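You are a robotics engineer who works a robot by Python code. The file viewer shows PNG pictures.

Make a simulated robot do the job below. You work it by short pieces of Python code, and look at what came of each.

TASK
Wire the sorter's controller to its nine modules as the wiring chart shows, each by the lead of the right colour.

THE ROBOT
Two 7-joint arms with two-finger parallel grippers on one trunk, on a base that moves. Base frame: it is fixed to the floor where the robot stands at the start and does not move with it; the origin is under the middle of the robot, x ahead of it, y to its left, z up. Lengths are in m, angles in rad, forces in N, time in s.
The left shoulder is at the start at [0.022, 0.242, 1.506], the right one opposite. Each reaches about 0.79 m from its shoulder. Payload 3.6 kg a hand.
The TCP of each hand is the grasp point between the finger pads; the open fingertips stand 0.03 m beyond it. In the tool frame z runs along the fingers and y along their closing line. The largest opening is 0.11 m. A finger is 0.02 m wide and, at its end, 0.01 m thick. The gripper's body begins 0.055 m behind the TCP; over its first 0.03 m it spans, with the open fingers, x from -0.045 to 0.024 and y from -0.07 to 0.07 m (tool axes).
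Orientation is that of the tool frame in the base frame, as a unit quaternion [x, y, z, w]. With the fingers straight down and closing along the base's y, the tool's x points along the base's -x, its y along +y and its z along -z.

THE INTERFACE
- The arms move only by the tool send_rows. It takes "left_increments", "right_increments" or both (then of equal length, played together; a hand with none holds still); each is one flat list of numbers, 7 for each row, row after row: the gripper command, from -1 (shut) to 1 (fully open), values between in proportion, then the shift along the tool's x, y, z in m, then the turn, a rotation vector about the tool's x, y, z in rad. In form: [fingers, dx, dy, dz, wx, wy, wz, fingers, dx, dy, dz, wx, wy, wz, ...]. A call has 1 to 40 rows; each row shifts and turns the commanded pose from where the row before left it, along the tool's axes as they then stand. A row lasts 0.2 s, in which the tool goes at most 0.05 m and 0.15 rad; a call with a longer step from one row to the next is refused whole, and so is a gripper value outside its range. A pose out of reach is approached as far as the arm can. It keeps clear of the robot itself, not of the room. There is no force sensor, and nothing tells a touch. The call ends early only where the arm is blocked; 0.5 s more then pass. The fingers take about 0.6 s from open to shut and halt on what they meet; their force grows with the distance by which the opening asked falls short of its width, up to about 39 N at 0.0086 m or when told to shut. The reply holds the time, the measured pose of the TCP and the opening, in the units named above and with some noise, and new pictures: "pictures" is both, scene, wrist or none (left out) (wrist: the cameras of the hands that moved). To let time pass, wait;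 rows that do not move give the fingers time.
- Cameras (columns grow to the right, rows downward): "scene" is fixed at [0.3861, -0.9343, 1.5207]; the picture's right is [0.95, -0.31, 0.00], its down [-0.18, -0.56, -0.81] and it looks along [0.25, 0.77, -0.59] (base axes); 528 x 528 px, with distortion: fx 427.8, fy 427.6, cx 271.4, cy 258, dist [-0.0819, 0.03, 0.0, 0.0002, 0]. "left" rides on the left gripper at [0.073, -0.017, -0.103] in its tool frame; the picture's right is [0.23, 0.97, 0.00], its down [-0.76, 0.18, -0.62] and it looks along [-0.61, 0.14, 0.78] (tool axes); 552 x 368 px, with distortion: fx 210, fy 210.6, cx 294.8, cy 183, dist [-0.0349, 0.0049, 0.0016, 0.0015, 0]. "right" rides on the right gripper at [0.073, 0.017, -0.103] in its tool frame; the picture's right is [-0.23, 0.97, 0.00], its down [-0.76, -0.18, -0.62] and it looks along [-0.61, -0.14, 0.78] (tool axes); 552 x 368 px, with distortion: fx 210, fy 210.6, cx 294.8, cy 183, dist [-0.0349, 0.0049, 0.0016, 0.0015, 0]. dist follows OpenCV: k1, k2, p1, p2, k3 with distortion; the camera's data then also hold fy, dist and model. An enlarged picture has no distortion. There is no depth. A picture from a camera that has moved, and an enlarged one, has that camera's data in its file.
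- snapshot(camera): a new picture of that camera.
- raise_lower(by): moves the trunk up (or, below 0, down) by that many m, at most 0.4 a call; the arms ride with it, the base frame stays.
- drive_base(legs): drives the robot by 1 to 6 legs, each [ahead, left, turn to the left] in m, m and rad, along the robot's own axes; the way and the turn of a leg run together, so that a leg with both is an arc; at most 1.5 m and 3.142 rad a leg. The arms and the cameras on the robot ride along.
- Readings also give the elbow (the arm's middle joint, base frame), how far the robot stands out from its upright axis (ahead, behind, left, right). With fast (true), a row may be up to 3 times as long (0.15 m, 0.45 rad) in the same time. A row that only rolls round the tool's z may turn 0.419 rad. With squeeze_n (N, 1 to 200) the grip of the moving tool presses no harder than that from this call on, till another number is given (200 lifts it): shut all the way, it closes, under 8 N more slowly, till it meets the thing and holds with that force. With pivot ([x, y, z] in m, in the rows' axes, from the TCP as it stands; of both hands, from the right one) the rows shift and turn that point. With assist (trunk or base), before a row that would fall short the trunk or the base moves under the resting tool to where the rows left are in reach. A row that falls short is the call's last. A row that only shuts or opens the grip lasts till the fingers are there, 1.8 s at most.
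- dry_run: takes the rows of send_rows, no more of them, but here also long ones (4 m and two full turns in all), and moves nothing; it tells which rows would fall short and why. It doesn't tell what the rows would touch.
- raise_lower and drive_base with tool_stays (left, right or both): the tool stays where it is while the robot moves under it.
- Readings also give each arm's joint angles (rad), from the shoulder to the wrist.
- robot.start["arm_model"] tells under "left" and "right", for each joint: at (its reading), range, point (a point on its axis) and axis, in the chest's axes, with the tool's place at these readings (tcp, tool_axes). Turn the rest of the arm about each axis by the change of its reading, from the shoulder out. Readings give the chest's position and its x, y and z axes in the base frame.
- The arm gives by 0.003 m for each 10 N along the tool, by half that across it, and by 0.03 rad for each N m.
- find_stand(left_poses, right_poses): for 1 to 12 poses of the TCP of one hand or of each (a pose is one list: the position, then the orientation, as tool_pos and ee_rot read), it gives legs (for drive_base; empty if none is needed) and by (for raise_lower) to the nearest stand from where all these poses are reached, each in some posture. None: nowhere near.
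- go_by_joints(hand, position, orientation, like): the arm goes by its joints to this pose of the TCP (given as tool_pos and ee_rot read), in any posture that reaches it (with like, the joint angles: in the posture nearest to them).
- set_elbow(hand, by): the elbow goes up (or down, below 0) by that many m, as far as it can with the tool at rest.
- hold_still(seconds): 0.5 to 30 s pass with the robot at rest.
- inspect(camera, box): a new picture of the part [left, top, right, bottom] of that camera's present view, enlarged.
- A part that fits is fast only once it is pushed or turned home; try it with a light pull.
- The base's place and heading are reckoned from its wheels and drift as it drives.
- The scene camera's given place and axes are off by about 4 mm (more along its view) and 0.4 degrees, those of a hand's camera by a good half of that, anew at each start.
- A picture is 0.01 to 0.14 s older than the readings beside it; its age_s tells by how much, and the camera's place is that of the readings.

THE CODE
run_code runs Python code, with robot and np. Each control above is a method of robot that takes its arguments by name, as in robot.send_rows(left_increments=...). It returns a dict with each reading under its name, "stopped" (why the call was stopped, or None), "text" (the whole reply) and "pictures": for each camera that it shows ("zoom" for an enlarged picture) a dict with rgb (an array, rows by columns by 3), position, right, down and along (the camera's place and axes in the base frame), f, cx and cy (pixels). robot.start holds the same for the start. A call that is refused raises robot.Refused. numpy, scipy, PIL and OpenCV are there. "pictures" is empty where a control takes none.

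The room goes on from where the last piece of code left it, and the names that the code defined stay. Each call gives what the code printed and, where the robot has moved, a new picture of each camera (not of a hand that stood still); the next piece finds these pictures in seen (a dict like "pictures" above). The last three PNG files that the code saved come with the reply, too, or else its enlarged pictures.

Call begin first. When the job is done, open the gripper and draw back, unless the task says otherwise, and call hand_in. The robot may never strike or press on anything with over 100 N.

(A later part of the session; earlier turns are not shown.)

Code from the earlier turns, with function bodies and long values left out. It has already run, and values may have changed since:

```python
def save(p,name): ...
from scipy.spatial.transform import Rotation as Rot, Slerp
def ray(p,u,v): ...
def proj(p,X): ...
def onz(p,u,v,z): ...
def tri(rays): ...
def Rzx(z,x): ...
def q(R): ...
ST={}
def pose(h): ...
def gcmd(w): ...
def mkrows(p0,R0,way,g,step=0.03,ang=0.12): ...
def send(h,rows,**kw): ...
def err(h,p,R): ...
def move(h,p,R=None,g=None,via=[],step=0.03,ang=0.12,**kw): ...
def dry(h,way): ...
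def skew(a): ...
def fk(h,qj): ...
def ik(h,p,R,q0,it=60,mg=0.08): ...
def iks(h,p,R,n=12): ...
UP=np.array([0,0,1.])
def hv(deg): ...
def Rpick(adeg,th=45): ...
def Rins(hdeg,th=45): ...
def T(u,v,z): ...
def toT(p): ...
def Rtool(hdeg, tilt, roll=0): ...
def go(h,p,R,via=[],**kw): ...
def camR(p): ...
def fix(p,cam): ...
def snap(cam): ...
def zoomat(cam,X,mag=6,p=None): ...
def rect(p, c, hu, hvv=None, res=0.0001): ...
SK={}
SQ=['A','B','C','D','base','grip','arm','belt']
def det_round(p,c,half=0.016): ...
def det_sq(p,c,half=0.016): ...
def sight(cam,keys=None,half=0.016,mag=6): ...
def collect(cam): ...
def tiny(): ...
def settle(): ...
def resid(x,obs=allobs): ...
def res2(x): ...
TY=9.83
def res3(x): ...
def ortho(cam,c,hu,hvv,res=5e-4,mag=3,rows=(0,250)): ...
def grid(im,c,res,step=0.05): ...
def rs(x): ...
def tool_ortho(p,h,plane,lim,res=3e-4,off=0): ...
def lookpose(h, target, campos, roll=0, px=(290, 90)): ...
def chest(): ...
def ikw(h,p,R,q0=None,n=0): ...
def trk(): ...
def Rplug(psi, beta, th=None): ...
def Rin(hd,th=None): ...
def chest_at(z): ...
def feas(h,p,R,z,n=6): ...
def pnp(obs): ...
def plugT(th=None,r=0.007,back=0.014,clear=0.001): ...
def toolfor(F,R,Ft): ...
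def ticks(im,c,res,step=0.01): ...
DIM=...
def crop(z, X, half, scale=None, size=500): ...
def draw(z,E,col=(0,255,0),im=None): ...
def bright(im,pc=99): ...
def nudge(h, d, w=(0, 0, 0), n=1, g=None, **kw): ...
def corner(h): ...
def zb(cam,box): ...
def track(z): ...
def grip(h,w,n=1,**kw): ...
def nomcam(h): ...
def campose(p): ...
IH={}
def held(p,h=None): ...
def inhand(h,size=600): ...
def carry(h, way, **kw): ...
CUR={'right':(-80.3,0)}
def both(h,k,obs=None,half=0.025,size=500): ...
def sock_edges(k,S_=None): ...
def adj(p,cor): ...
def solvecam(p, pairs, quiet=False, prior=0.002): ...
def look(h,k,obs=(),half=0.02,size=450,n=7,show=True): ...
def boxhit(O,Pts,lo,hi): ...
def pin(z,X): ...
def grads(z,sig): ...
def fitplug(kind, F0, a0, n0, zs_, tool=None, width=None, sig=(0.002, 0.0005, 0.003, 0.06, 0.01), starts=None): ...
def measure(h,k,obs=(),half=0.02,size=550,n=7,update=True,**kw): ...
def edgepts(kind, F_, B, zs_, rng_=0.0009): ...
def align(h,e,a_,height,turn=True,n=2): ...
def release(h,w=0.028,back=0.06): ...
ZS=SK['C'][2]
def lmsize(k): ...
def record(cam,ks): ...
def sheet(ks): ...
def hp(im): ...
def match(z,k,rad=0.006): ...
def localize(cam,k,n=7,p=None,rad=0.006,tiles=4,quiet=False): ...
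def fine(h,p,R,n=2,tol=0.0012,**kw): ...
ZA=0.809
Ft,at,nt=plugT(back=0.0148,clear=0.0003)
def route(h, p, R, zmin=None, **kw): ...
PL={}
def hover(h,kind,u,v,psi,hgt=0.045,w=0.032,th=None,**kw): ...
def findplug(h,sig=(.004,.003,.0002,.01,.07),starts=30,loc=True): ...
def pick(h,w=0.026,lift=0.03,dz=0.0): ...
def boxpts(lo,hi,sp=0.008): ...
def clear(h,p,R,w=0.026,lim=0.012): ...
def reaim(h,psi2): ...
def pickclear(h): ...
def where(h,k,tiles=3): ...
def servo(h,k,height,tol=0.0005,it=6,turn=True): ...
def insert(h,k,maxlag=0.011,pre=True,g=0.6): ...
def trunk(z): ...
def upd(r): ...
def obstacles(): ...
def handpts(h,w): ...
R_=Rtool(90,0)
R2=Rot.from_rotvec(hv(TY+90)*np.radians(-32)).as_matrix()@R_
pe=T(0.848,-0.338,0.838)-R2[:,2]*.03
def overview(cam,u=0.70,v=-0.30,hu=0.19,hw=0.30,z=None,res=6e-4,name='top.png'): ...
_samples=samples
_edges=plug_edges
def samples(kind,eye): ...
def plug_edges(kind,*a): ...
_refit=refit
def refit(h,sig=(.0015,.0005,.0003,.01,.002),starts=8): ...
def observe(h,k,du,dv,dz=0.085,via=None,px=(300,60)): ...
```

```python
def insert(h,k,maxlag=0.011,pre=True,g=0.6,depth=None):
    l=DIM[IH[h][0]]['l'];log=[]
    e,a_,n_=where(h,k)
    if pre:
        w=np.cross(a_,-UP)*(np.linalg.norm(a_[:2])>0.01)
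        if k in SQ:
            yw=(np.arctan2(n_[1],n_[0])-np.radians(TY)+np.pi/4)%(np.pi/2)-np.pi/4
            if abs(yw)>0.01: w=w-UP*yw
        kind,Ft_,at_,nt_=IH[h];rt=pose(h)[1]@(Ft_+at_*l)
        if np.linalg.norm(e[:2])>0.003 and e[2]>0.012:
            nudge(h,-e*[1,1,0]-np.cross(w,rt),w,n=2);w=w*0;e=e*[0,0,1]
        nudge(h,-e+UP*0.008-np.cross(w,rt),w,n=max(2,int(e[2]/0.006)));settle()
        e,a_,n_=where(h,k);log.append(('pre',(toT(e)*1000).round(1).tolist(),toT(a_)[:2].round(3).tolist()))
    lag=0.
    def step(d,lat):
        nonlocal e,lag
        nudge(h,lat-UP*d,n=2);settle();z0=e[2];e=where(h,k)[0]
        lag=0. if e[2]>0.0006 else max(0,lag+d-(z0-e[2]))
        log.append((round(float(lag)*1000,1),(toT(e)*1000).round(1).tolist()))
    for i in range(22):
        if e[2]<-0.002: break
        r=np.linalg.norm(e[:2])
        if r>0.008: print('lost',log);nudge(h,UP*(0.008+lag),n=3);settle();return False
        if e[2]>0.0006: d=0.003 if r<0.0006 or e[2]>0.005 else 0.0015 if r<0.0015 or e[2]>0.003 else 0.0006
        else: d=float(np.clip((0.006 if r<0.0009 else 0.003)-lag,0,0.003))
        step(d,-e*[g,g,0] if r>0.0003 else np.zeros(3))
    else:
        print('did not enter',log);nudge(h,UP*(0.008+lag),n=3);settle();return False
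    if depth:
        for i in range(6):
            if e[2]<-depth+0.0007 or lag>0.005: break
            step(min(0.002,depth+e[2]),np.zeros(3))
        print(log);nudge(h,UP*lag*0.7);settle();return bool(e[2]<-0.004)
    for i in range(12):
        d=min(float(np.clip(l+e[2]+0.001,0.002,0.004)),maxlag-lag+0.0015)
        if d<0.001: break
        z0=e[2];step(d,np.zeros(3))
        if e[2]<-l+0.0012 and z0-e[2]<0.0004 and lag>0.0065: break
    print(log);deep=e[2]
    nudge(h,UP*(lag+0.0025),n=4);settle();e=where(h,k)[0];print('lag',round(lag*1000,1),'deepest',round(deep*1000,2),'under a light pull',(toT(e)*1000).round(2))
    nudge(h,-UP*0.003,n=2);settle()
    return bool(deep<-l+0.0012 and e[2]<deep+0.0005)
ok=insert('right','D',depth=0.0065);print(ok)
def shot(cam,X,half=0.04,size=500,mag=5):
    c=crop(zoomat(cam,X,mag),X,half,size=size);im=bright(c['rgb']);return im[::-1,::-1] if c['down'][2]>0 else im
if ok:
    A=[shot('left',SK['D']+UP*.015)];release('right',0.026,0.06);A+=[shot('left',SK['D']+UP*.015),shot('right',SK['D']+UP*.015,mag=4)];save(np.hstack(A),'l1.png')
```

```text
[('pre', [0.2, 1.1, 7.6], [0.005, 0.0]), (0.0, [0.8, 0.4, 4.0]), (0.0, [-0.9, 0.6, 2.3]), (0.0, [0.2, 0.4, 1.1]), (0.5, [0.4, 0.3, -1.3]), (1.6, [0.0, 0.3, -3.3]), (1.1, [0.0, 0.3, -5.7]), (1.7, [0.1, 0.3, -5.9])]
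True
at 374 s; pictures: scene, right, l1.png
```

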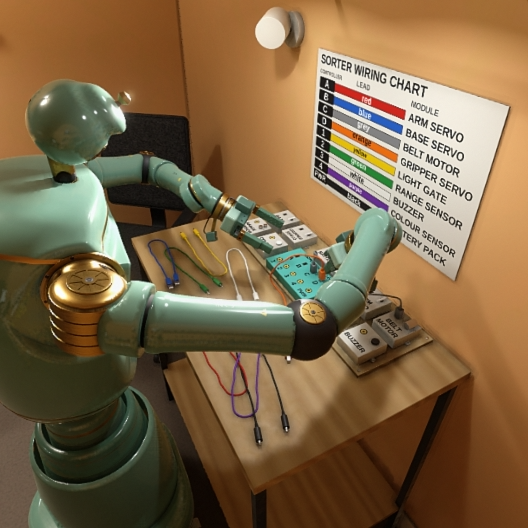

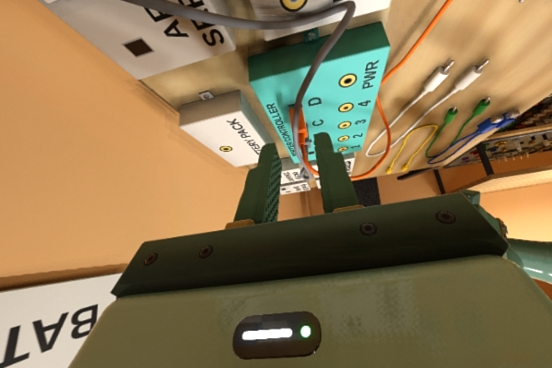

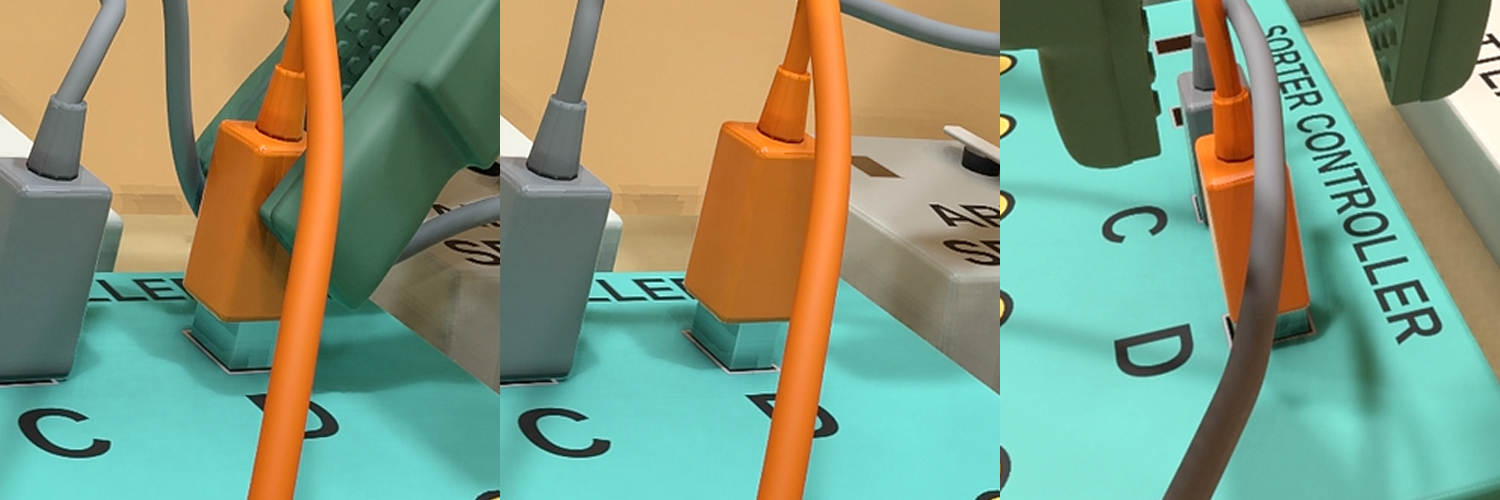

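```python
nudge('right',T(-0.02,-0.03,0.05),n=3)
observe('right','D',-0.15,-0.27,0.13)
def regrasp_hover(h,k,gap,back=0.05):
    F=SK[k]+UP*gap;R=Rin(0);p=toolfor(F,R,Ft+at*0.0005)
    print(clear(h,p,R,0.027,0.008))
    return route(h,p-R[:,2]*back,R,zmin=0.99,g=gcmd(0.027))
regrasp_hover('left','D',0.006)
def standing(k,gap,cams):
    F=SK[k]+UP*gap;zs_=[]
    for cam in cams:
        c=crop(adj(zoomat(cam,F+UP*.008,5),localize(cam,k)),F+UP*.008,0.026,size=550)
        if c['down'][2]>0: c['rgb']=np.ascontiguousarray(c['rgb'][::-1,::-1]);c.update(right=-c['right'],down=-c['down'],cx=549-c['cx'],cy=549-c['cy'])
        zs_.append(c)
    F2,a2,n2,im=fitplug('sq2',F,-UP,-hv(TY),zs_,sig=(.0015,.0005,.0005,.02,.02),starts=8);save(im,'both.png')
    print('front face',(toT(F2-SK[k])*1000).round(1),toT(a2).round(3));return F2,a2
F2,a2=standing('D',0.006,['left','right'])
```

```text
right at [ 0.6608 -0.4624  0.9837] err [-2.2  0.4  2.2] [-0.27  0.14  0.08] q [1.307, 1.173, -1.066, 1.883, 2.218, -0.862, -0.445]
[('fing', 'reliefC', np.float64(7.7))]
left at [ 0.6889 -0.2937  0.9196] err [-1.9  1.1  1. ] [ 0.   -0.31 -0.21] q [1.663, 0.059, -1.518, 1.529, 1.426, -1.885, 2.079]
  loc left 23 shift [-1.5  0.  -0.7] turn [0.   0.03 0.01] px 0.34
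  loc right 27 shift [-1.3 -0.3 -0.8] turn [ 0.1  -0.09  0.01] px 0.32
  fit 0.390 [-0.94 -0.46 -0.15] [0.6 0.9]
  fit 0.374 [-1.71  0.31  0.3 ] [-0.5 -1.3]
  fit 0.364 [-1.5   0.31  0.3 ] [-0.2 -1.1]
front face [0.2 0.5 6.9] [-0.01  -0.015 -1.   ]
at 382 s; pictures: scene, right, left, both.png
```

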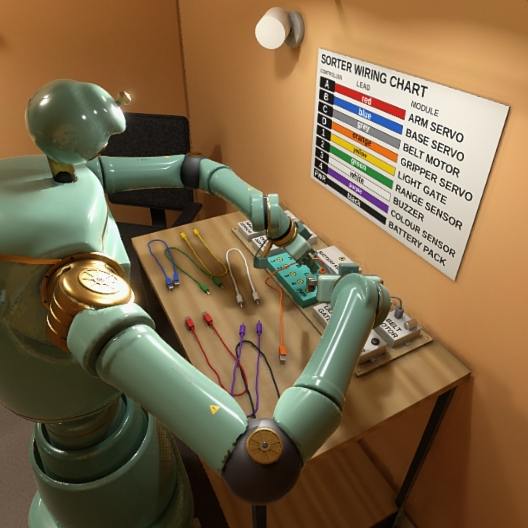

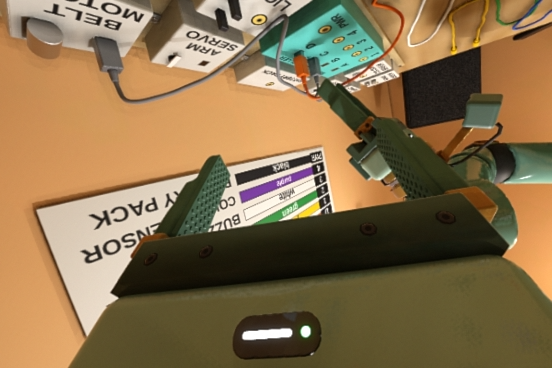

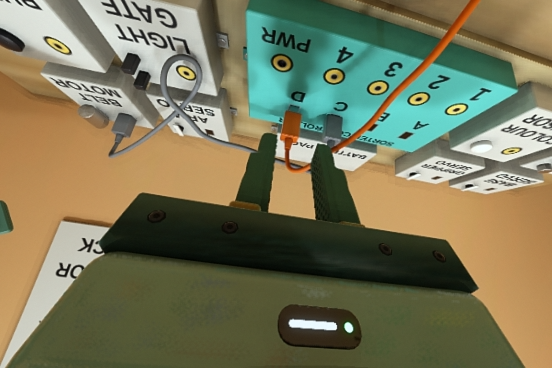

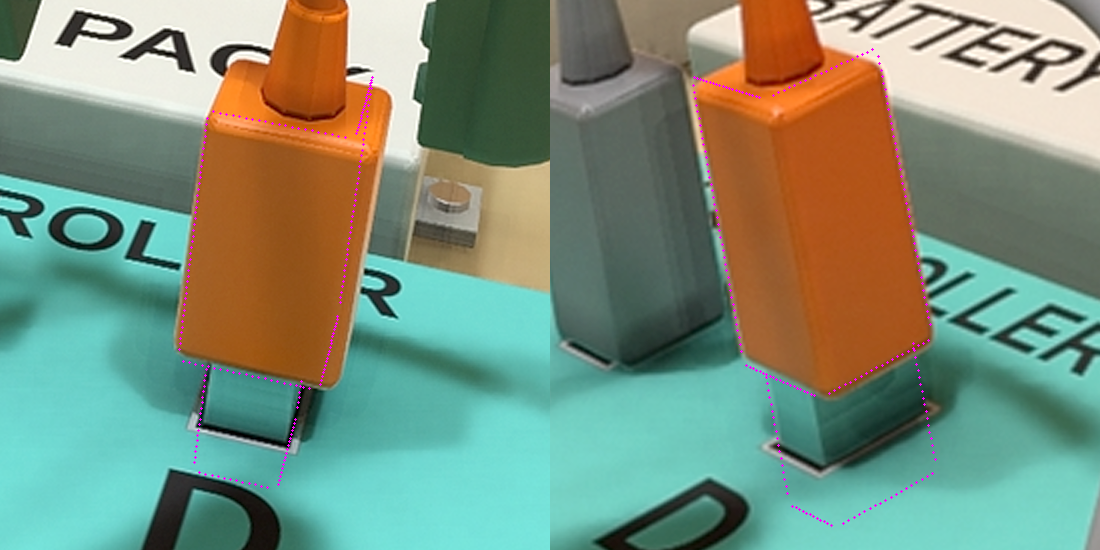

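```python
DIM['sq']['H']=.0156;DIM['sq2']['W']=.0156
def truetool(h,k):
    p=snap(h);cor=localize(h,k,p=p,tiles=3,quiet=True);p0,R0=campose(p)
    return p['position']+cor[0]+cor[1]@(p0-p['position']),cor[1]@R0
def regrasp(h,k,gap):
    F=SK[k]+UP*gap;R=Rin(0);p=toolfor(F,R,Ft+at*0.0005)
    for back in(0.025,0.008,0.0,0.0,0.0):
        p0,R0=truetool(h,k);d=p-R[:,2]*back-p0;w=Rot.from_matrix(R@R0.T).as_rotvec();print('  off',(toT(p0-p)*1000).round(1),np.degrees(w).round(1))
        if back==0 and np.linalg.norm(d)<0.0013 and abs(toT(d)[1])<0.0008: break
        nudge(h,d*(1 if np.linalg.norm(d)>0.004 else 0.7),w*(np.linalg.norm(w)>0.008),n=max(2,int(np.linalg.norm(d)/0.006)));settle()
    grip(h,0.019);wd=grip(h,0.0,2);p0,R0=truetool(h,k)
    IH[h]=('sq2',R0.T@(F-p0),R0.T@-UP,R0.T@-hv(TY));CUR[h]=(180,90)
    cr=IH[h][1]-[-.01,0,.03];print('width',wd,'in hand',(np.array([cr@at,cr[1],cr@nt])*1000).round(1))
regrasp('left','D',0.0065)
save(np.hstack([shot(c_,SK['D']+UP*.02,0.03) for c_ in('left','right')]),'l1.png')
```

```text
off [-31.1   2.2  42.2] [-0.1  0.4 -0.1]
  off [-14.3   0.1  19.1] [-0.1  0.4 -0.1]
  off [-4.4 -0.6  6.8] [-0.1  0.4 -0.1]
  off [ 0.2 -0.5 -0.2] [-0.1  0.4 -0.1]
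width 0.0147 in hand [15.3  0.6  7.2]
at 388 s; pictures: scene, left, l1.png
```

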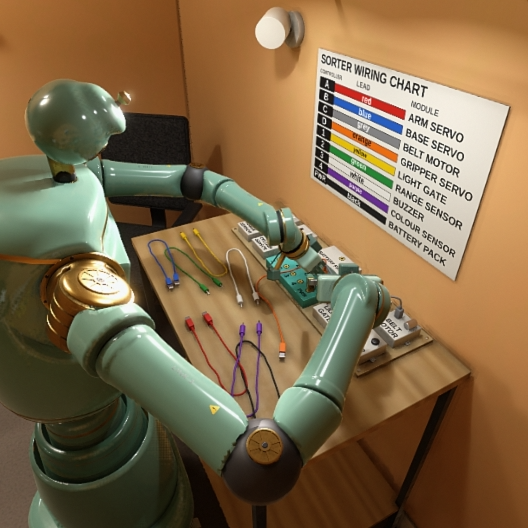

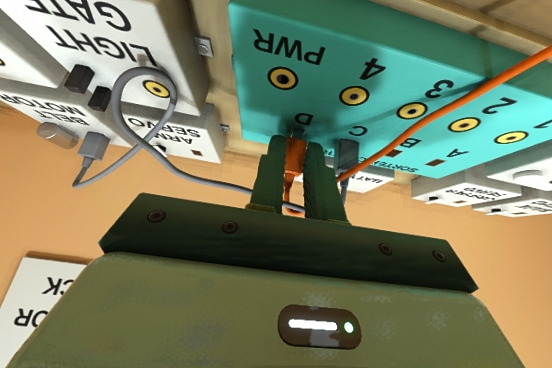

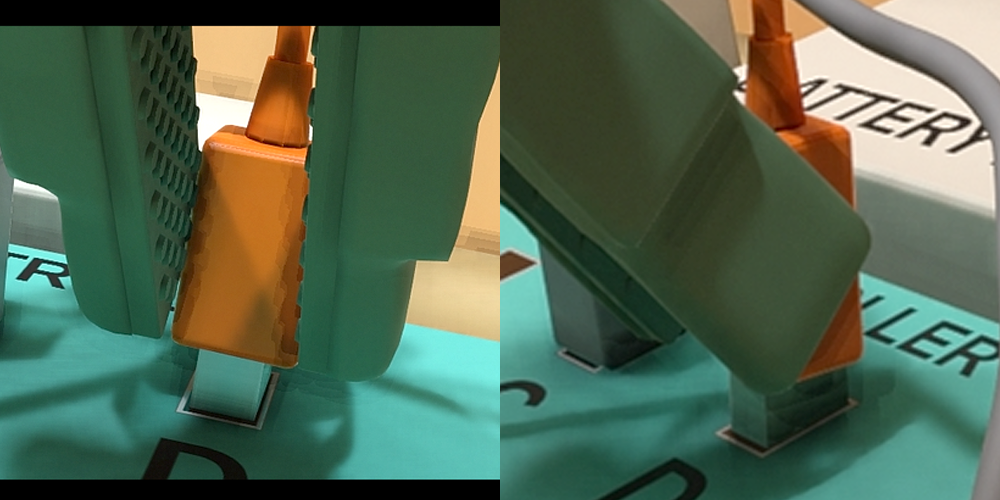

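```python
DIM['sq'].update(H=.016,W=.0133);DIM['sq2'].update(W=.016,H=.0133)
nudge('left',UP*0.016,n=5);nudge('left',T(-0.025,0,0.02),n=3);settle();print(ST['left_width'])
e,a_,n_=measure('left','D',['right'],sig=(.001,.0005,.001,.03,.003),starts=6)
save(np.hstack([shot(c_,SK['D']+UP*.06,0.09,mag=2) for c_ in('right',)]),'l1.png')
```

```text
0.0147
  loc left 27 shift [-1.5  0.8 -1.6] turn [0.04 0.01 0.05] px 0.47
  loc right 22 shift [-0.5  0.2  0. ] turn [ 0.05 -0.04 -0.03] px 0.33
  fit 0.459 [-0.85 -0.03 -1.24] [ 6.2 -0.2]
  fit 0.456 [-0.83 -0.06 -1.26] [6.7 0.2]
  fit 0.452 [-0.87 -0.05 -1.29] [ 6.  -0.2]
tip - socket [-25.11   1.23  28.87] axis [-0.112  0.002 -0.994] | in hand a,n from corner 14.4 6.0 pitch 6.5
at 391 s; pictures: scene, left, both.png, l1.png
```

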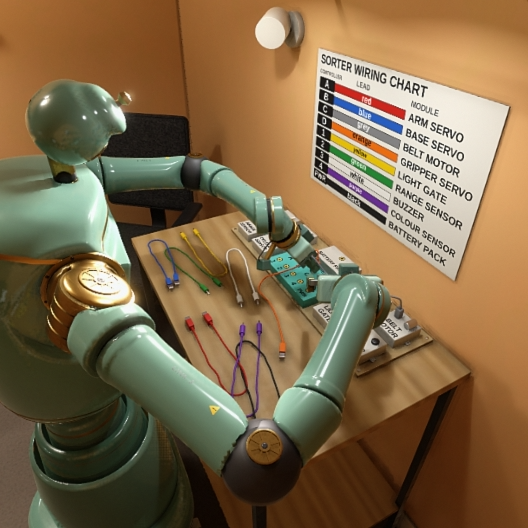

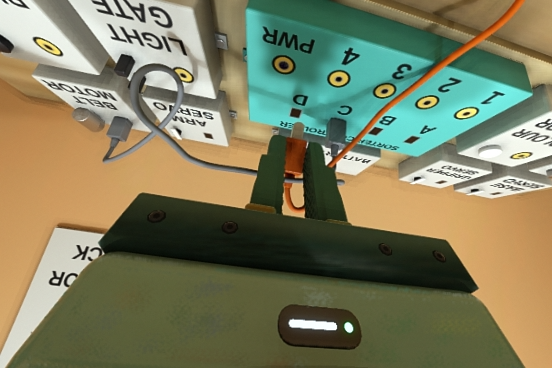

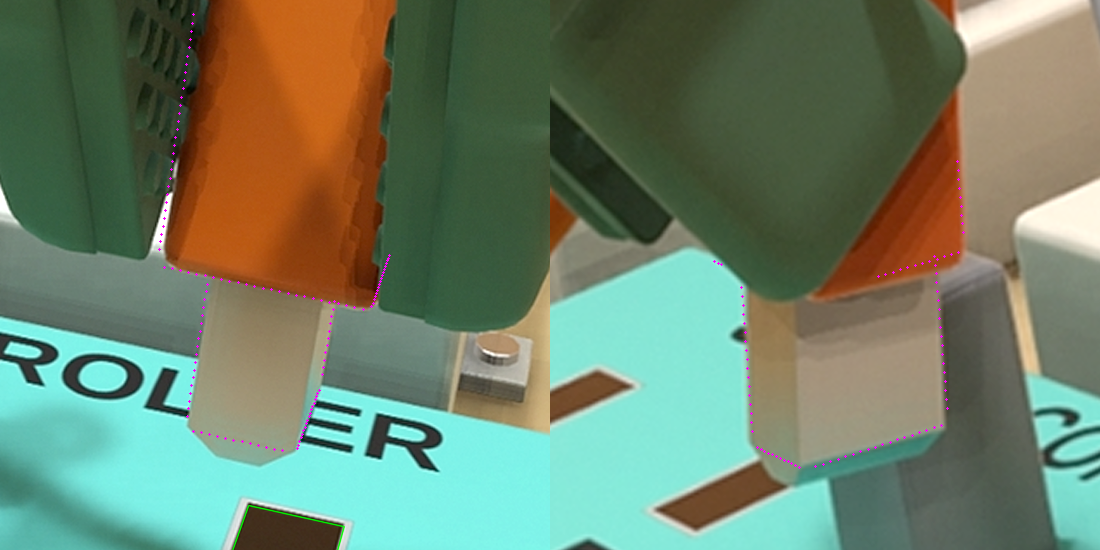

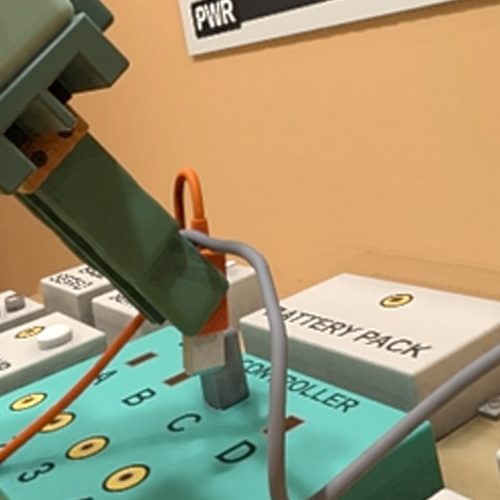

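```python
ok=insert('left','D',depth=0.0065);print(ok)
if ok:
    release('left',0.027,0.06)
    save(np.hstack([shot('left',SK['D']+UP*.03,0.06,mag=2.5),shot('right',SK['D']+UP*.04,0.07,mag=2.5)]),'l1.png')
```

```text
[('pre', [0.2, -0.1, 10.7], [-0.001, 0.002]), (0.0, [0.5, 0.1, 6.9]), (0.0, [0.1, 0.5, 4.0]), (0.0, [-0.6, -0.5, 1.6]), (0.0, [-0.2, 0.3, -0.9]), (1.2, [0.5, 0.3, -2.7]), (2.1, [0.6, 0.3, -3.8]), (2.5, [0.5, 0.3, -5.5]), (3.0, [0.4, 0.3, -5.9])]
True
at 408 s; pictures: scene, left, l1.png
```

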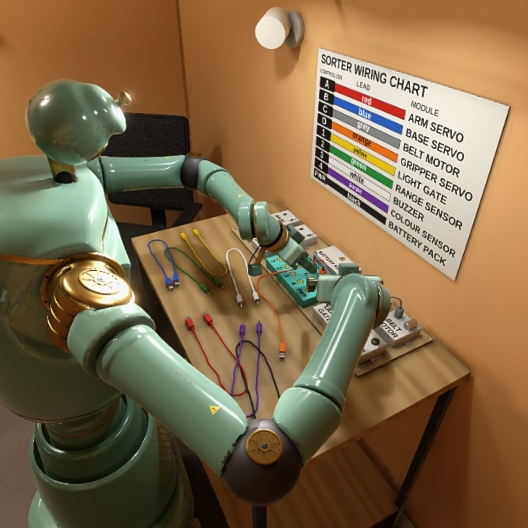

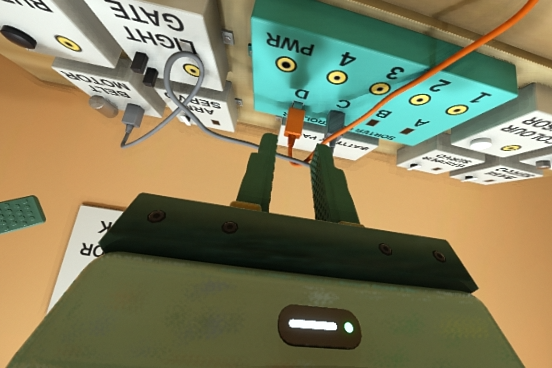

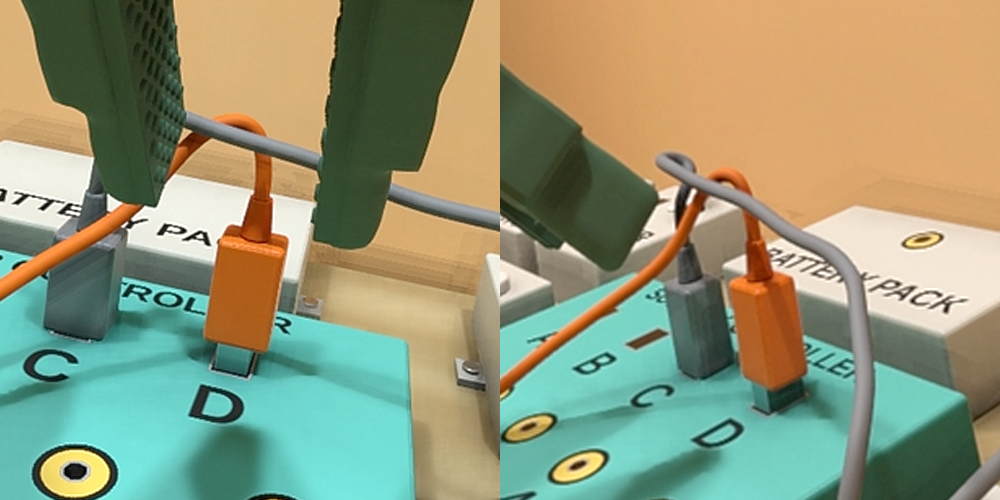

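```python
V={}
def view(cam,X,half=0.04,size=500,mag=5):
    c=crop(zoomat(cam,X,mag),X,half,size=size)
    if c['down'][2]>0: c['rgb']=np.ascontiguousarray(c['rgb'][::-1,::-1]);c.update(right=-c['right'],down=-c['down'],cx=size-1-c['cx'],cy=size-1-c['cy'])
    V[cam]=c;return c
def shot(cam,X,half=0.04,size=500,mag=5): return bright(view(cam,X,half,size,mag)['rgb'])
def onpoly(ca,pts,cb,poly):
    poly=np.array(poly,float);Q=np.vstack([np.linspace(poly[i],poly[i+1],30) for i in range(len(poly)-1)]);out=[]
    for p in pts:
        X,e=min((tri([ray(ca,*p),ray(cb,*q_)]) for q_ in Q),key=lambda t:t[1][0]);out.append(X);print(p,toT(X).round(3),e[0])
    return out
shot('left',SK['D']+UP*.03,0.06,mag=2.5);shot('right',SK['D']+UP*.04,0.07,mag=2.5)
onpoly(V['left'],[(190,120),(260,145),(315,162),(400,192),(490,216)],V['right'],[(160,160),(200,185),(250,208),(290,235),(330,250),(358,290),(365,350),(355,500)]);tiny()
```

```text
(190, 120) [ 0.731 -0.278  0.898] 0.0
(260, 145) [ 0.73  -0.295  0.896] 0.0
(315, 162) [ 0.729 -0.307  0.895] 0.0
(400, 192) [ 0.728 -0.327  0.892] 0.0
(490, 216) [ 0.723 -0.345  0.893] 0.0
at 408 s; pictures: t.png
```

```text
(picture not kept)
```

```python
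go('left',pose('left')[0]+T(-0.06,0.08,0.04),Rin(0))
R_=Rtool(90,15);tp=T(0.727,-0.334,0.887)
route('right',tp-R_[:,2]*0.07,R_,zmin=1.0,g=gcmd(0.03));fine('right',tp-R_[:,2]*0.07,R_,n=1)
go('right',tp-R_[:,2]*0.03,R_,step=0.01);settle()
A=[shot('right',tp,0.05,mag=3)]
print(grip('right',0.001,3))
R2=Rot.from_rotvec(hv(TY+90)*np.radians(-15)).as_matrix()@R_
go('right',T(0.735,-0.334,0.925)-R_[:,2]*0.03,R_,step=0.01)
go('right',T(0.785,-0.338,0.925)-R2[:,2]*0.03,R2,step=0.01)
go('right',T(0.80,-0.338,0.865)-R2[:,2]*0.03,R2,step=0.01);settle()
A+=[shot('left',SK['D']+UP*.04,0.08,mag=2.5)];save(np.hstack(A),'l1.png')
```

```text
left at [ 0.6187 -0.2164  0.9602] err [ 1.1  0.  -0.9] [ 0.18 -0.25 -0.04] q [1.784, 0.319, -1.529, 2.018, 1.669, -2.082, 2.372]
right at [ 0.7297 -0.3507  0.9509] err [ 2.5  1.8 -3.7] [0.24 0.11 0.08] q [1.765, 0.403, -1.414, 1.19, 2.255, -1.826, -0.23]
right at [ 0.7267 -0.3385  0.9169] err [-0.9  3.1  0.9] [-0.4  -0.1  -0.02] q [1.723, 0.386, -1.452, 1.204, 2.185, -1.738, -0.251]
0.003
right at [ 0.7351 -0.3437  0.9542] err [ 0.4 -1.9  0.2] [ 0.02 -0.17  0.21] q [1.784, 0.372, -1.431, 1.148, 2.262, -1.817, -0.248]
right at [ 0.7775 -0.3458  0.9533] err [-0.  -0.1  0.3] [-0.02  0.01  0.24] q [1.742, 0.384, -1.381, 1.176, 1.95, -1.597, -0.375]
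right at [ 0.7929 -0.3464  0.8915] err [ 0.5 -0.5 -1.5] [ 0.01  0.1  -0.25] q [1.635, 0.333, -1.379, 1.065, 1.84, -1.484, -0.483]
at 421 s; pictures: scene, right, left, l1.png
```

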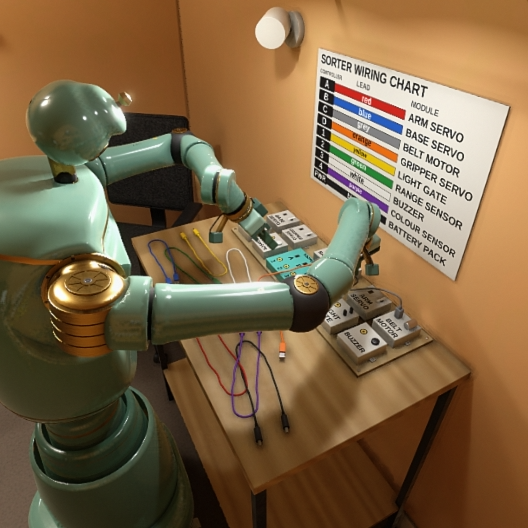

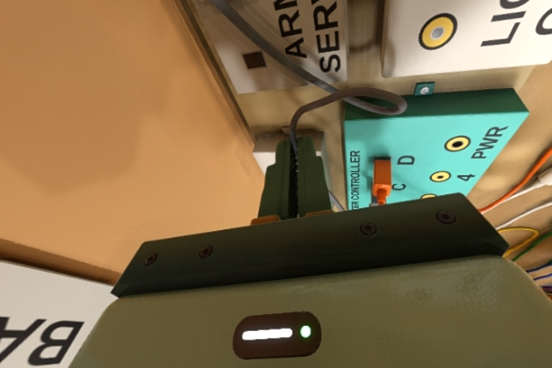

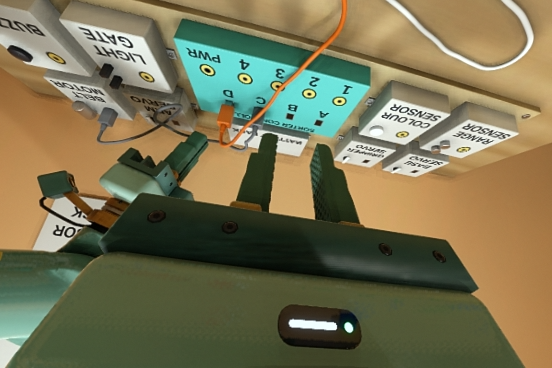

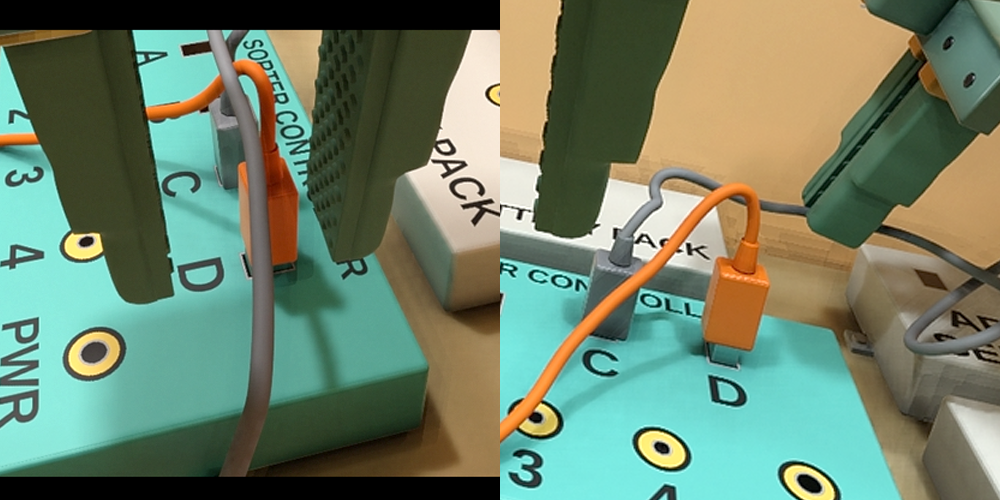

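```python
pe=T(0.805,-0.335,0.818)-R2[:,2]*0.03;print(clear('right',pe,R2,0.014,0.02))
go('right',pe,R2,step=0.008);settle();grip('right',0.014,2);nudge('right',-R2[:,2]*0.05,n=6);nudge('right',-R2[:,2]*0.06,n=3)
observe('right','D',-0.15,-0.27,0.13)
regrasp_hover('left','D',0.0065)
F2,a2=standing('D',0.0065,['left','right'])
```

```text
[('fing', 'plate', np.float64(4.0)), ('fing', 'ctrl', np.float64(6.9)), ('fing', 'table', np.float64(10.0)), ('fing', 'armm', np.float64(15.2))]
right at [ 0.7955 -0.3431  0.8474] err [-1.9 -0.7  1.4] [ 0.1   0.01 -0.16] q [1.569, 0.3, -1.405, 0.99, 1.785, -1.375, -0.567]
right at [ 0.661  -0.4649  0.9827] err [-1.5 -2.   1.2] [ 0.11 -0.28  0.04] q [1.283, 1.173, -1.04, 1.881, 2.218, -0.862, -0.456]
[('fing', 'reliefC', np.float64(7.8))]
left at [ 0.6888 -0.2967  0.9185] err [-1.5 -1.9 -0.6] [ 0.61 -0.11  0.1 ] q [1.667, 0.044, -1.522, 1.504, 1.431, -1.883, 2.072]
  loc left 26 shift [-1.8  0.7 -0.3] turn [-0.   -0.07  0.12] px 0.38
  loc right 23 shift [-0.1  0.6 -1.2] turn [ 0.07 -0.07 -0.08] px 0.32
  fit 0.493 [-0.87  0.1  -0.29] [ 0.5 -0.7]
  fit 0.493 [-0.87  0.1  -0.29] [ 0.5 -0.7]
  fit 0.492 [-0.88  0.12 -0.25] [ 0.6 -0.6]
front face [ 0.3 -0.1  7.4] [-0.009  0.013 -1.   ]
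at 433 s; pictures: scene, right, left, both.png
```

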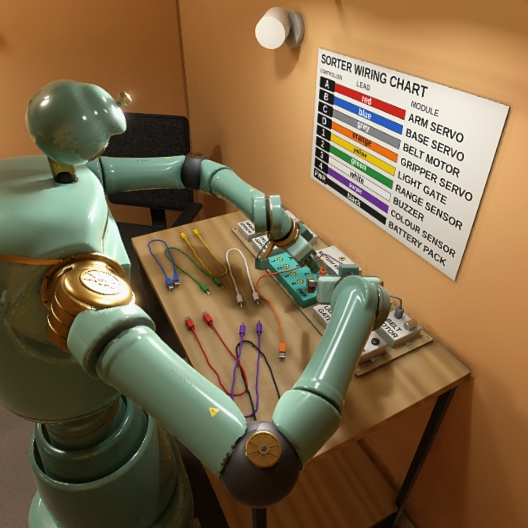

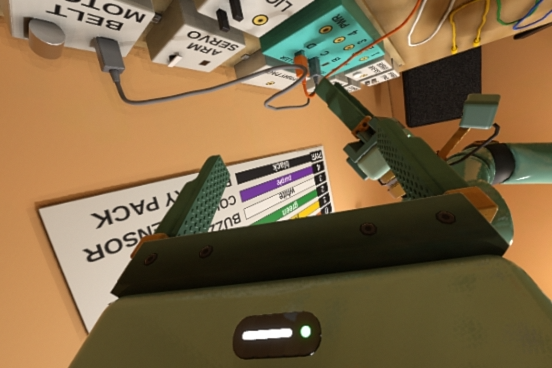

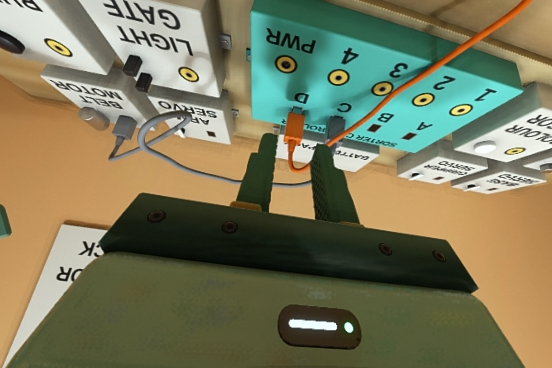

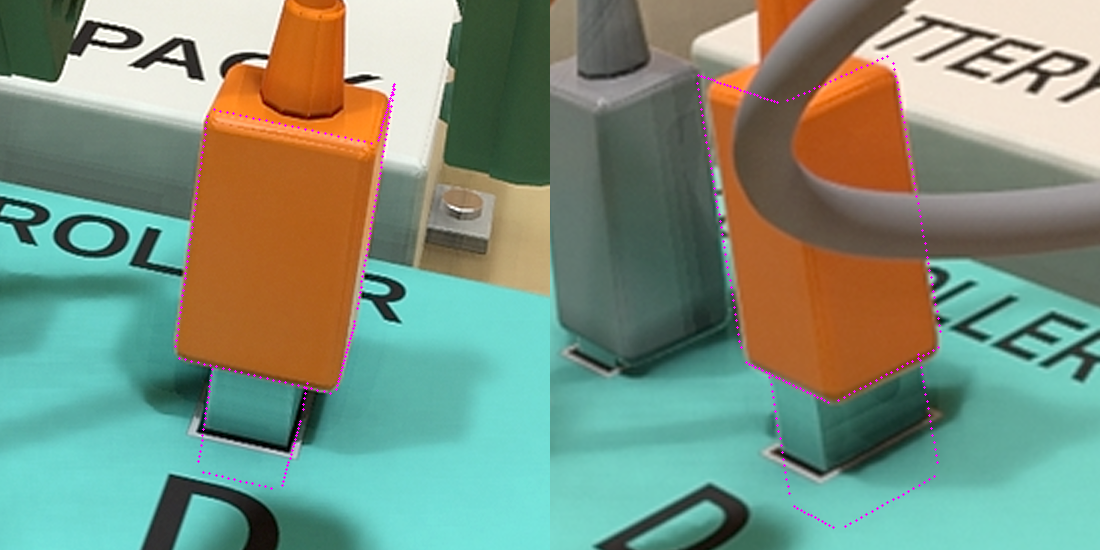

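```python
regrasp('left','D',0.0072)
nudge('left',UP*0.016,n=5);nudge('left',T(-0.025,0,0.02),n=3);settle();print(ST['left_width'])
e,a_,n_=measure('left','D',['right'],sig=(.001,.0005,.001,.04,.003),starts=8)
```

```text
off [-29.4  -1.4  40. ] [-0.4  0.1 -0.1]
  off [-15.6  -0.4  21.7] [-0.4  0.1 -0.1]
  off [-4.5  1.4  7.2] [-0.4  0.1 -0.1]
  off [-0.8  0.5 -0.2] [-0.  -0.  -0.2]
width 0.0144 in hand [14.8 -0.4  6. ]
0.0144
  loc left 24 shift [-1.5 -0.3 -0.4] turn [ 0.01 -0.14  0.07] px 0.44
  loc right 25 shift [-0.1  0.5 -1.3] turn [ 0.07 -0.07 -0.08] px 0.4
  fit 0.573 [ 0.22 -0.25 -1.01] [ 6.3 -0.1]
  fit 0.573 [ 0.22 -0.24 -1.  ] [ 6.1 -0.1]
  fit 0.573 [ 0.23 -0.25 -1.  ] [ 6.1 -0. ]
tip - socket [-25.79  -0.53  27.99] axis [-0.109  0.    -0.994] | in hand a,n from corner 15.0 5.0 pitch 6.1
at 443 s; pictures: scene, left, both.png
```

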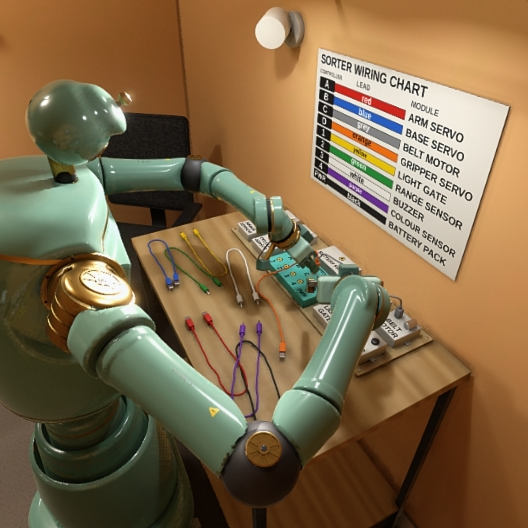

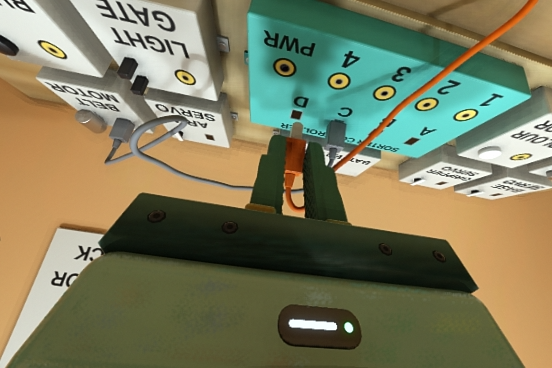

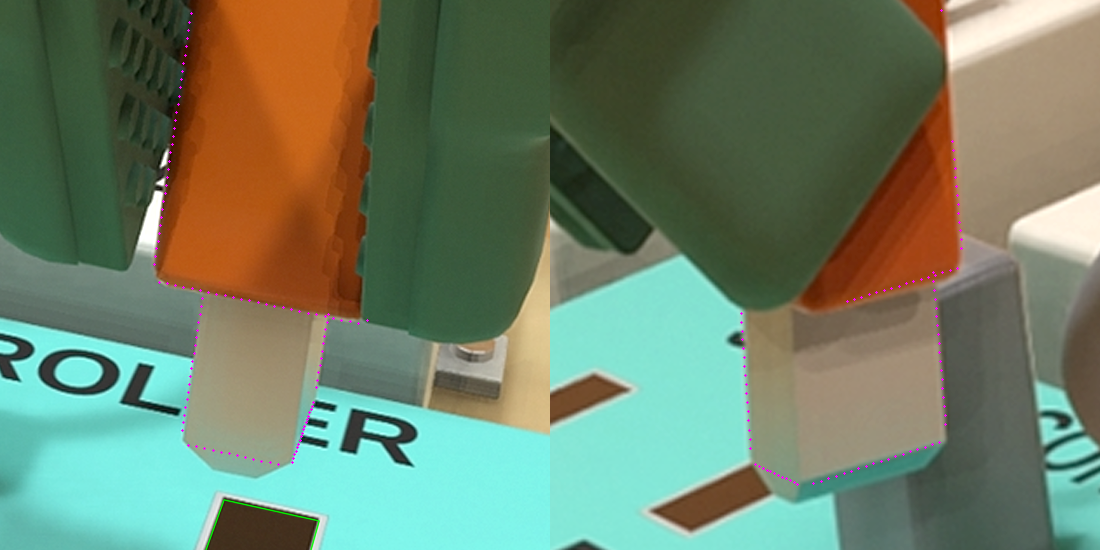

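```python
CUR['left']=(180,90)
carry('left',[(T(0.67,-0.28,0.94),180,90),(T(0.66,-0.12,0.92),180,90)],step=0.015)
route('right',T(0.55,-0.48,1.0),Rtool(0,0,-60),g=1)
overview('right',u=0.53,v=-0.40,hu=0.17,hw=0.24,z=ZA,res=5e-4)
```

```text
left at [ 0.6413 -0.1201  0.9547] err [1.7 0.1 0.9] [-0.18  0.19 -0.14] q [1.686, 0.635, -1.438, 2.124, 1.569, -1.967, 2.094]
right at [ 0.5484 -0.479   1.0018] err [-1.8  0.8  1.8] [ 0.13 -0.19  0.06] q [1.983, 0.97, -1.506, 2.08, 2.494, -2.114, 0.785]
at 450 s; pictures: scene, right, left, top.png
```

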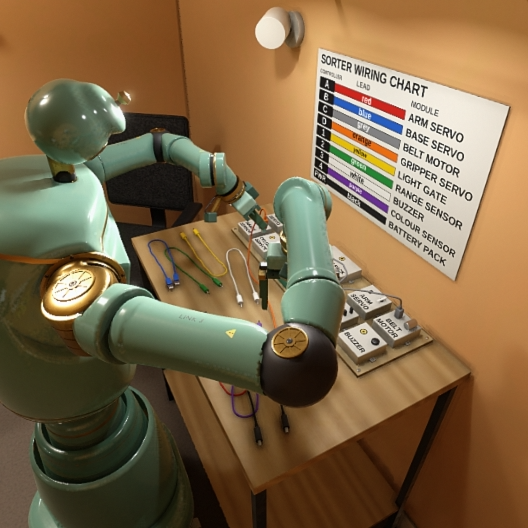

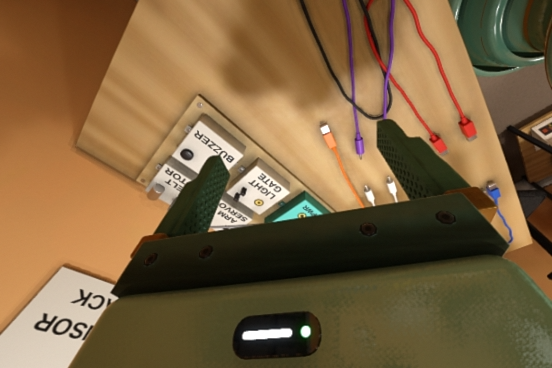

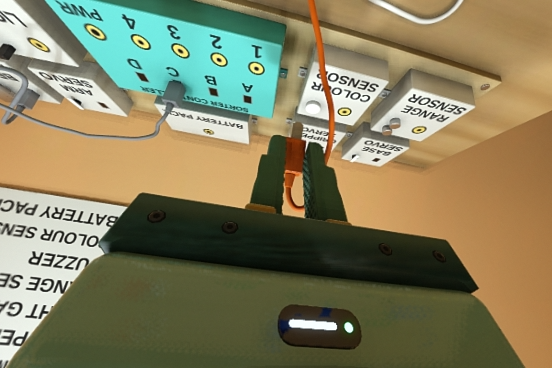

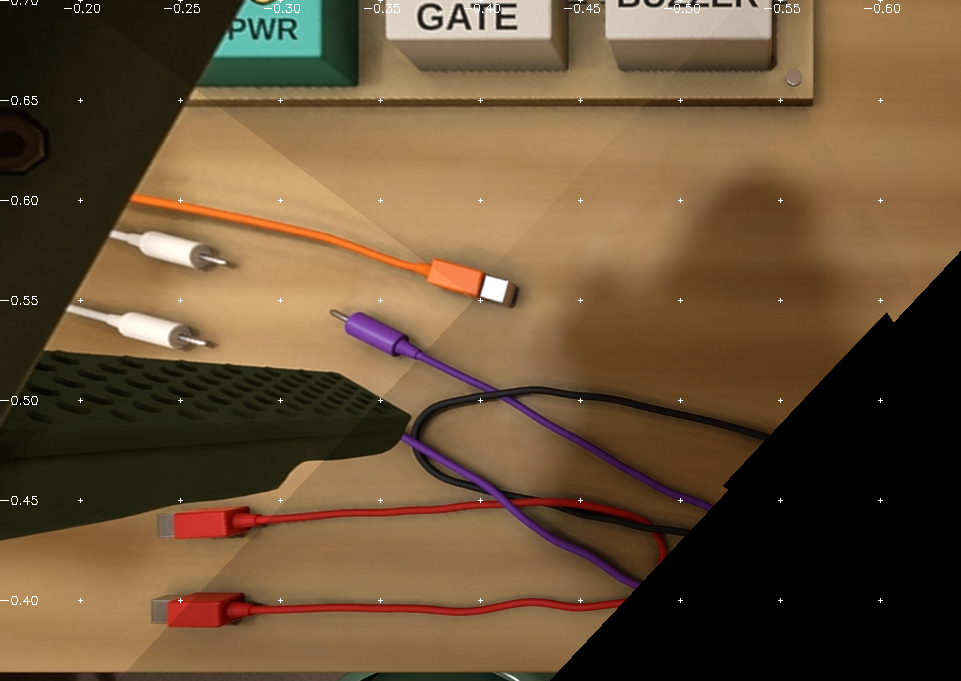

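```python
def nsol(h,p,R,z=None,dv=0,n=10):
    c,Rc=chest_at(z) if z else chest();s=iks(h,Rc.T@(p-c-T(0,dv,0)),Rc.T@R,n)
    return [q_ for q_ in s if q_[4]>0.3 and q_[5]<0]
for F,psi in[((0.558,-0.402),-100),((0.558,-0.402),-90),((0.59,-0.33),-100),((0.56,-0.33),-60),((0.56,-0.33),-30)]:
    R=Rplug(psi,0);p=toolfor(T(*F,ZA),R,Ft)
    print(F,psi,[(z,dv,len(nsol('right',p,R,z,dv))) for z in(1.11,1.2) for dv in(0,0.1,0.2)])
tiny()
```

```text
(0.558, -0.402) -100 [(1.11, 0, 0), (1.11, 0.1, 2), (1.11, 0.2, 2), (1.2, 0, 2), (1.2, 0.1, 1), (1.2, 0.2, 2)]
(0.558, -0.402) -90 [(1.11, 0, 2), (1.11, 0.1, 1), (1.11, 0.2, 0), (1.2, 0, 1), (1.2, 0.1, 2), (1.2, 0.2, 3)]
(0.59, -0.33) -100 [(1.11, 0, 0), (1.11, 0.1, 3), (1.11, 0.2, 3), (1.2, 0, 0), (1.2, 0.1, 2), (1.2, 0.2, 3)]
(0.56, -0.33) -60 [(1.11, 0, 1), (1.11, 0.1, 1), (1.11, 0.2, 1), (1.2, 0, 2), (1.2, 0.1, 2), (1.2, 0.2, 1)]
(0.56, -0.33) -30 [(1.11, 0, 0), (1.11, 0.1, 2), (1.11, 0.2, 0), (1.2, 0, 3), (1.2, 0.1, 0), (1.2, 0.2, 1)]
at 450 s; pictures: t.png
```

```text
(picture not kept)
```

```python
def Rtop(psi,flip=False): return Rtool(psi+(0 if flip else 180),0)
def hovertop(h,kind,u,v,psi,flip=False,hgt=0.05,w=0.034):
    F=T(u,v,ZA);R=Rtop(psi,flip);p=F-hv(TY+psi)*0.014+UP*(0.026+hgt);PL[h]=(kind,F,psi)
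    if route(h,p,R,g=gcmd(w)): findplug(h);return True
def picktop(h,flip=False,w=0.026,ztip=0.8045):
    kind,F,psi=PL[h];R=Rtop(psi,flip);p=F-hv(TY+psi)*0.014;p[2]=ztip+0.03
    print(clear(h,p,R,w,0.008))
    if not go(h,p+UP*0.018,R,g=gcmd(w),step=0.015): return
    settle();fine(h,p+UP*0.018,R,n=1);move(h,p,R,step=0.006);settle()
    grip(h,0.018);wd=grip(h,0,2);print('width',wd,toT(pose(h)[0]));nudge(h,UP*0.03,n=3);settle()
def placetop(h,u,v,psi,flip=False,ztip=0.805,w=0.027,via=[]):
    R=Rtop(psi,flip);p=T(u,v,ztip+0.03)-hv(TY+psi)*0.014
    if not go(h,p+UP*0.02,R,via=via,step=0.015): return
    settle();move(h,p,R,step=0.006);settle();grip(h,w,2);nudge(h,UP*0.06,n=4);settle();return True
hovertop('right','sq',0.558,-0.402,-105)
```

```text
right at [ 0.56   -0.3897  0.8865] err [-1.4 -1.5  1.5] [-0.15  0.33  0.06] q [1.663, 0.698, -1.518, 2.019, 2.1, -1.937, 0.618]
  fit 0.589 [1.86 0.01 0.04] [-0.7 -0.3]
  fit 0.588 [ 1.96 -0.02  0.08] [-0.5 -0.5]
  fit 0.588 [ 1.92 -0.01 -0.06] [-0.7 -0.5]
plug [ 0.5575 -0.4038  0.809 ] -105.3
at 453 s; pictures: scene, right, plug.png
```

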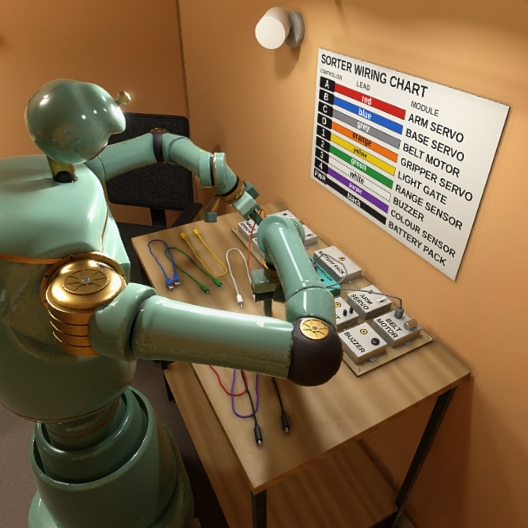

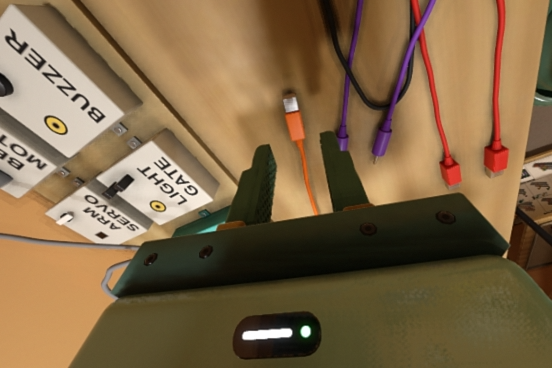

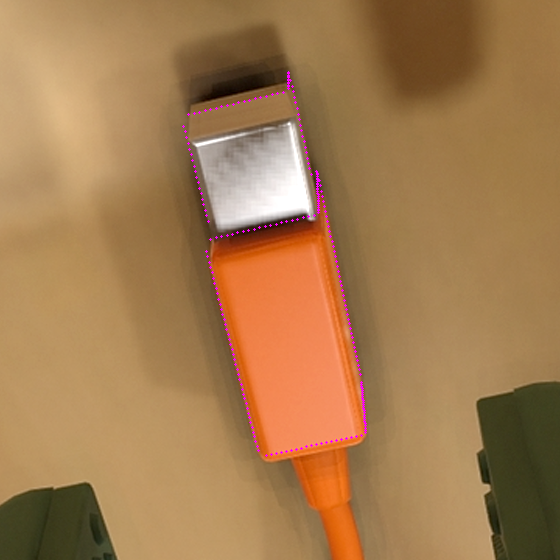

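```python
picktop('right')
go('right',T(0.62,-0.30,0.91),Rtop(-105),step=0.015)
trunk(1.09)
W=[(SK['grip']+T(-0.03,0,0.08),180,90),(SK['grip']+UP*0.035,180,96)]
print(clear('left',toolfor(SK['grip'],Rplug(180,96),IH['left'][1]),Rplug(180,96),0.016,0.03))
print(toT(Rplug(180,96)@IH['left'][2]),toT(Rplug(180,84)@IH['left'][2]))
tiny()
```

```text
[('fing', 'table', np.float64(3.5))]
right at [ 0.563  -0.3897  0.8504] err [ 1.7  0.9 -2.1] [-0.    0.    0.24] q [1.573, 0.696, -1.525, 1.997, 1.974, -1.885, 0.574]
width 0.0116 [ 0.56   -0.3941  0.8355]
right at [ 0.6182 -0.2992  0.9088] err [-1.9  0.4 -1.2] [-0.08  0.08  0.06] q [1.74, 0.361, -1.525, 1.648, 2.161, -1.957, 0.593]
chest [ 0.1975 -0.2324  1.0922]
[('fing', 'gripm', np.float64(3.7)), ('fing', 'gripknob', np.float64(7.2)), ('fing', 'basem', np.float64(27.0)), ('fing', 'baseknob', np.float64(28.9))]
[-0.002   0.0026 -1.    ] [-0.2099  0.0026 -0.9777]
at 464 s; pictures: scene, right, t.png
```

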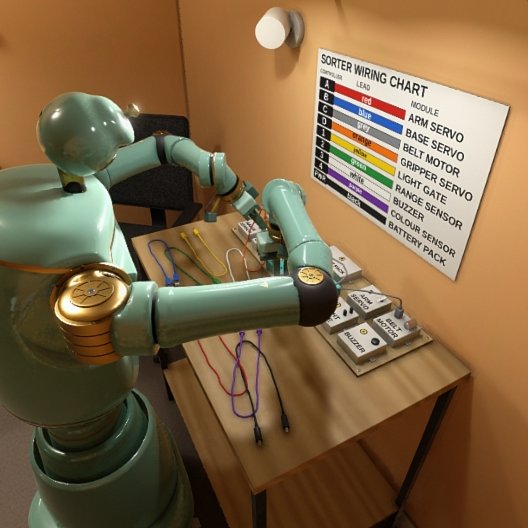

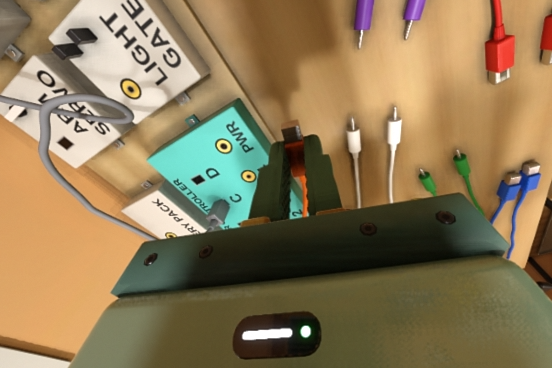

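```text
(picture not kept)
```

```python
carry('left',W,step=0.015)
e,a_,n_=look('left','grip',['scene'],half=0.03)
```

```text
left at [ 0.7979 -0.0589  0.9033] err [ 0.8  1.3 -0.7] [ 0.13 -0.11  0.01] q [1.536, 0.625, -1.288, 1.625, 1.192, -1.538, 1.473]
  loc left 8 shift [-0.2  0.2 -0.2] turn [-0.15  0.    0.02] px 0.25
tip - socket [ 0.07  2.06 22.35] axis [ 0.001  0.002 -1.   ] n [-1.    -0.003 -0.001]
  loc scene 13 shift [-0.6  0.3 -0.5] turn [-0.01 -0.07  0.02] px 0.15
at 468 s; pictures: scene, left, both.png
```

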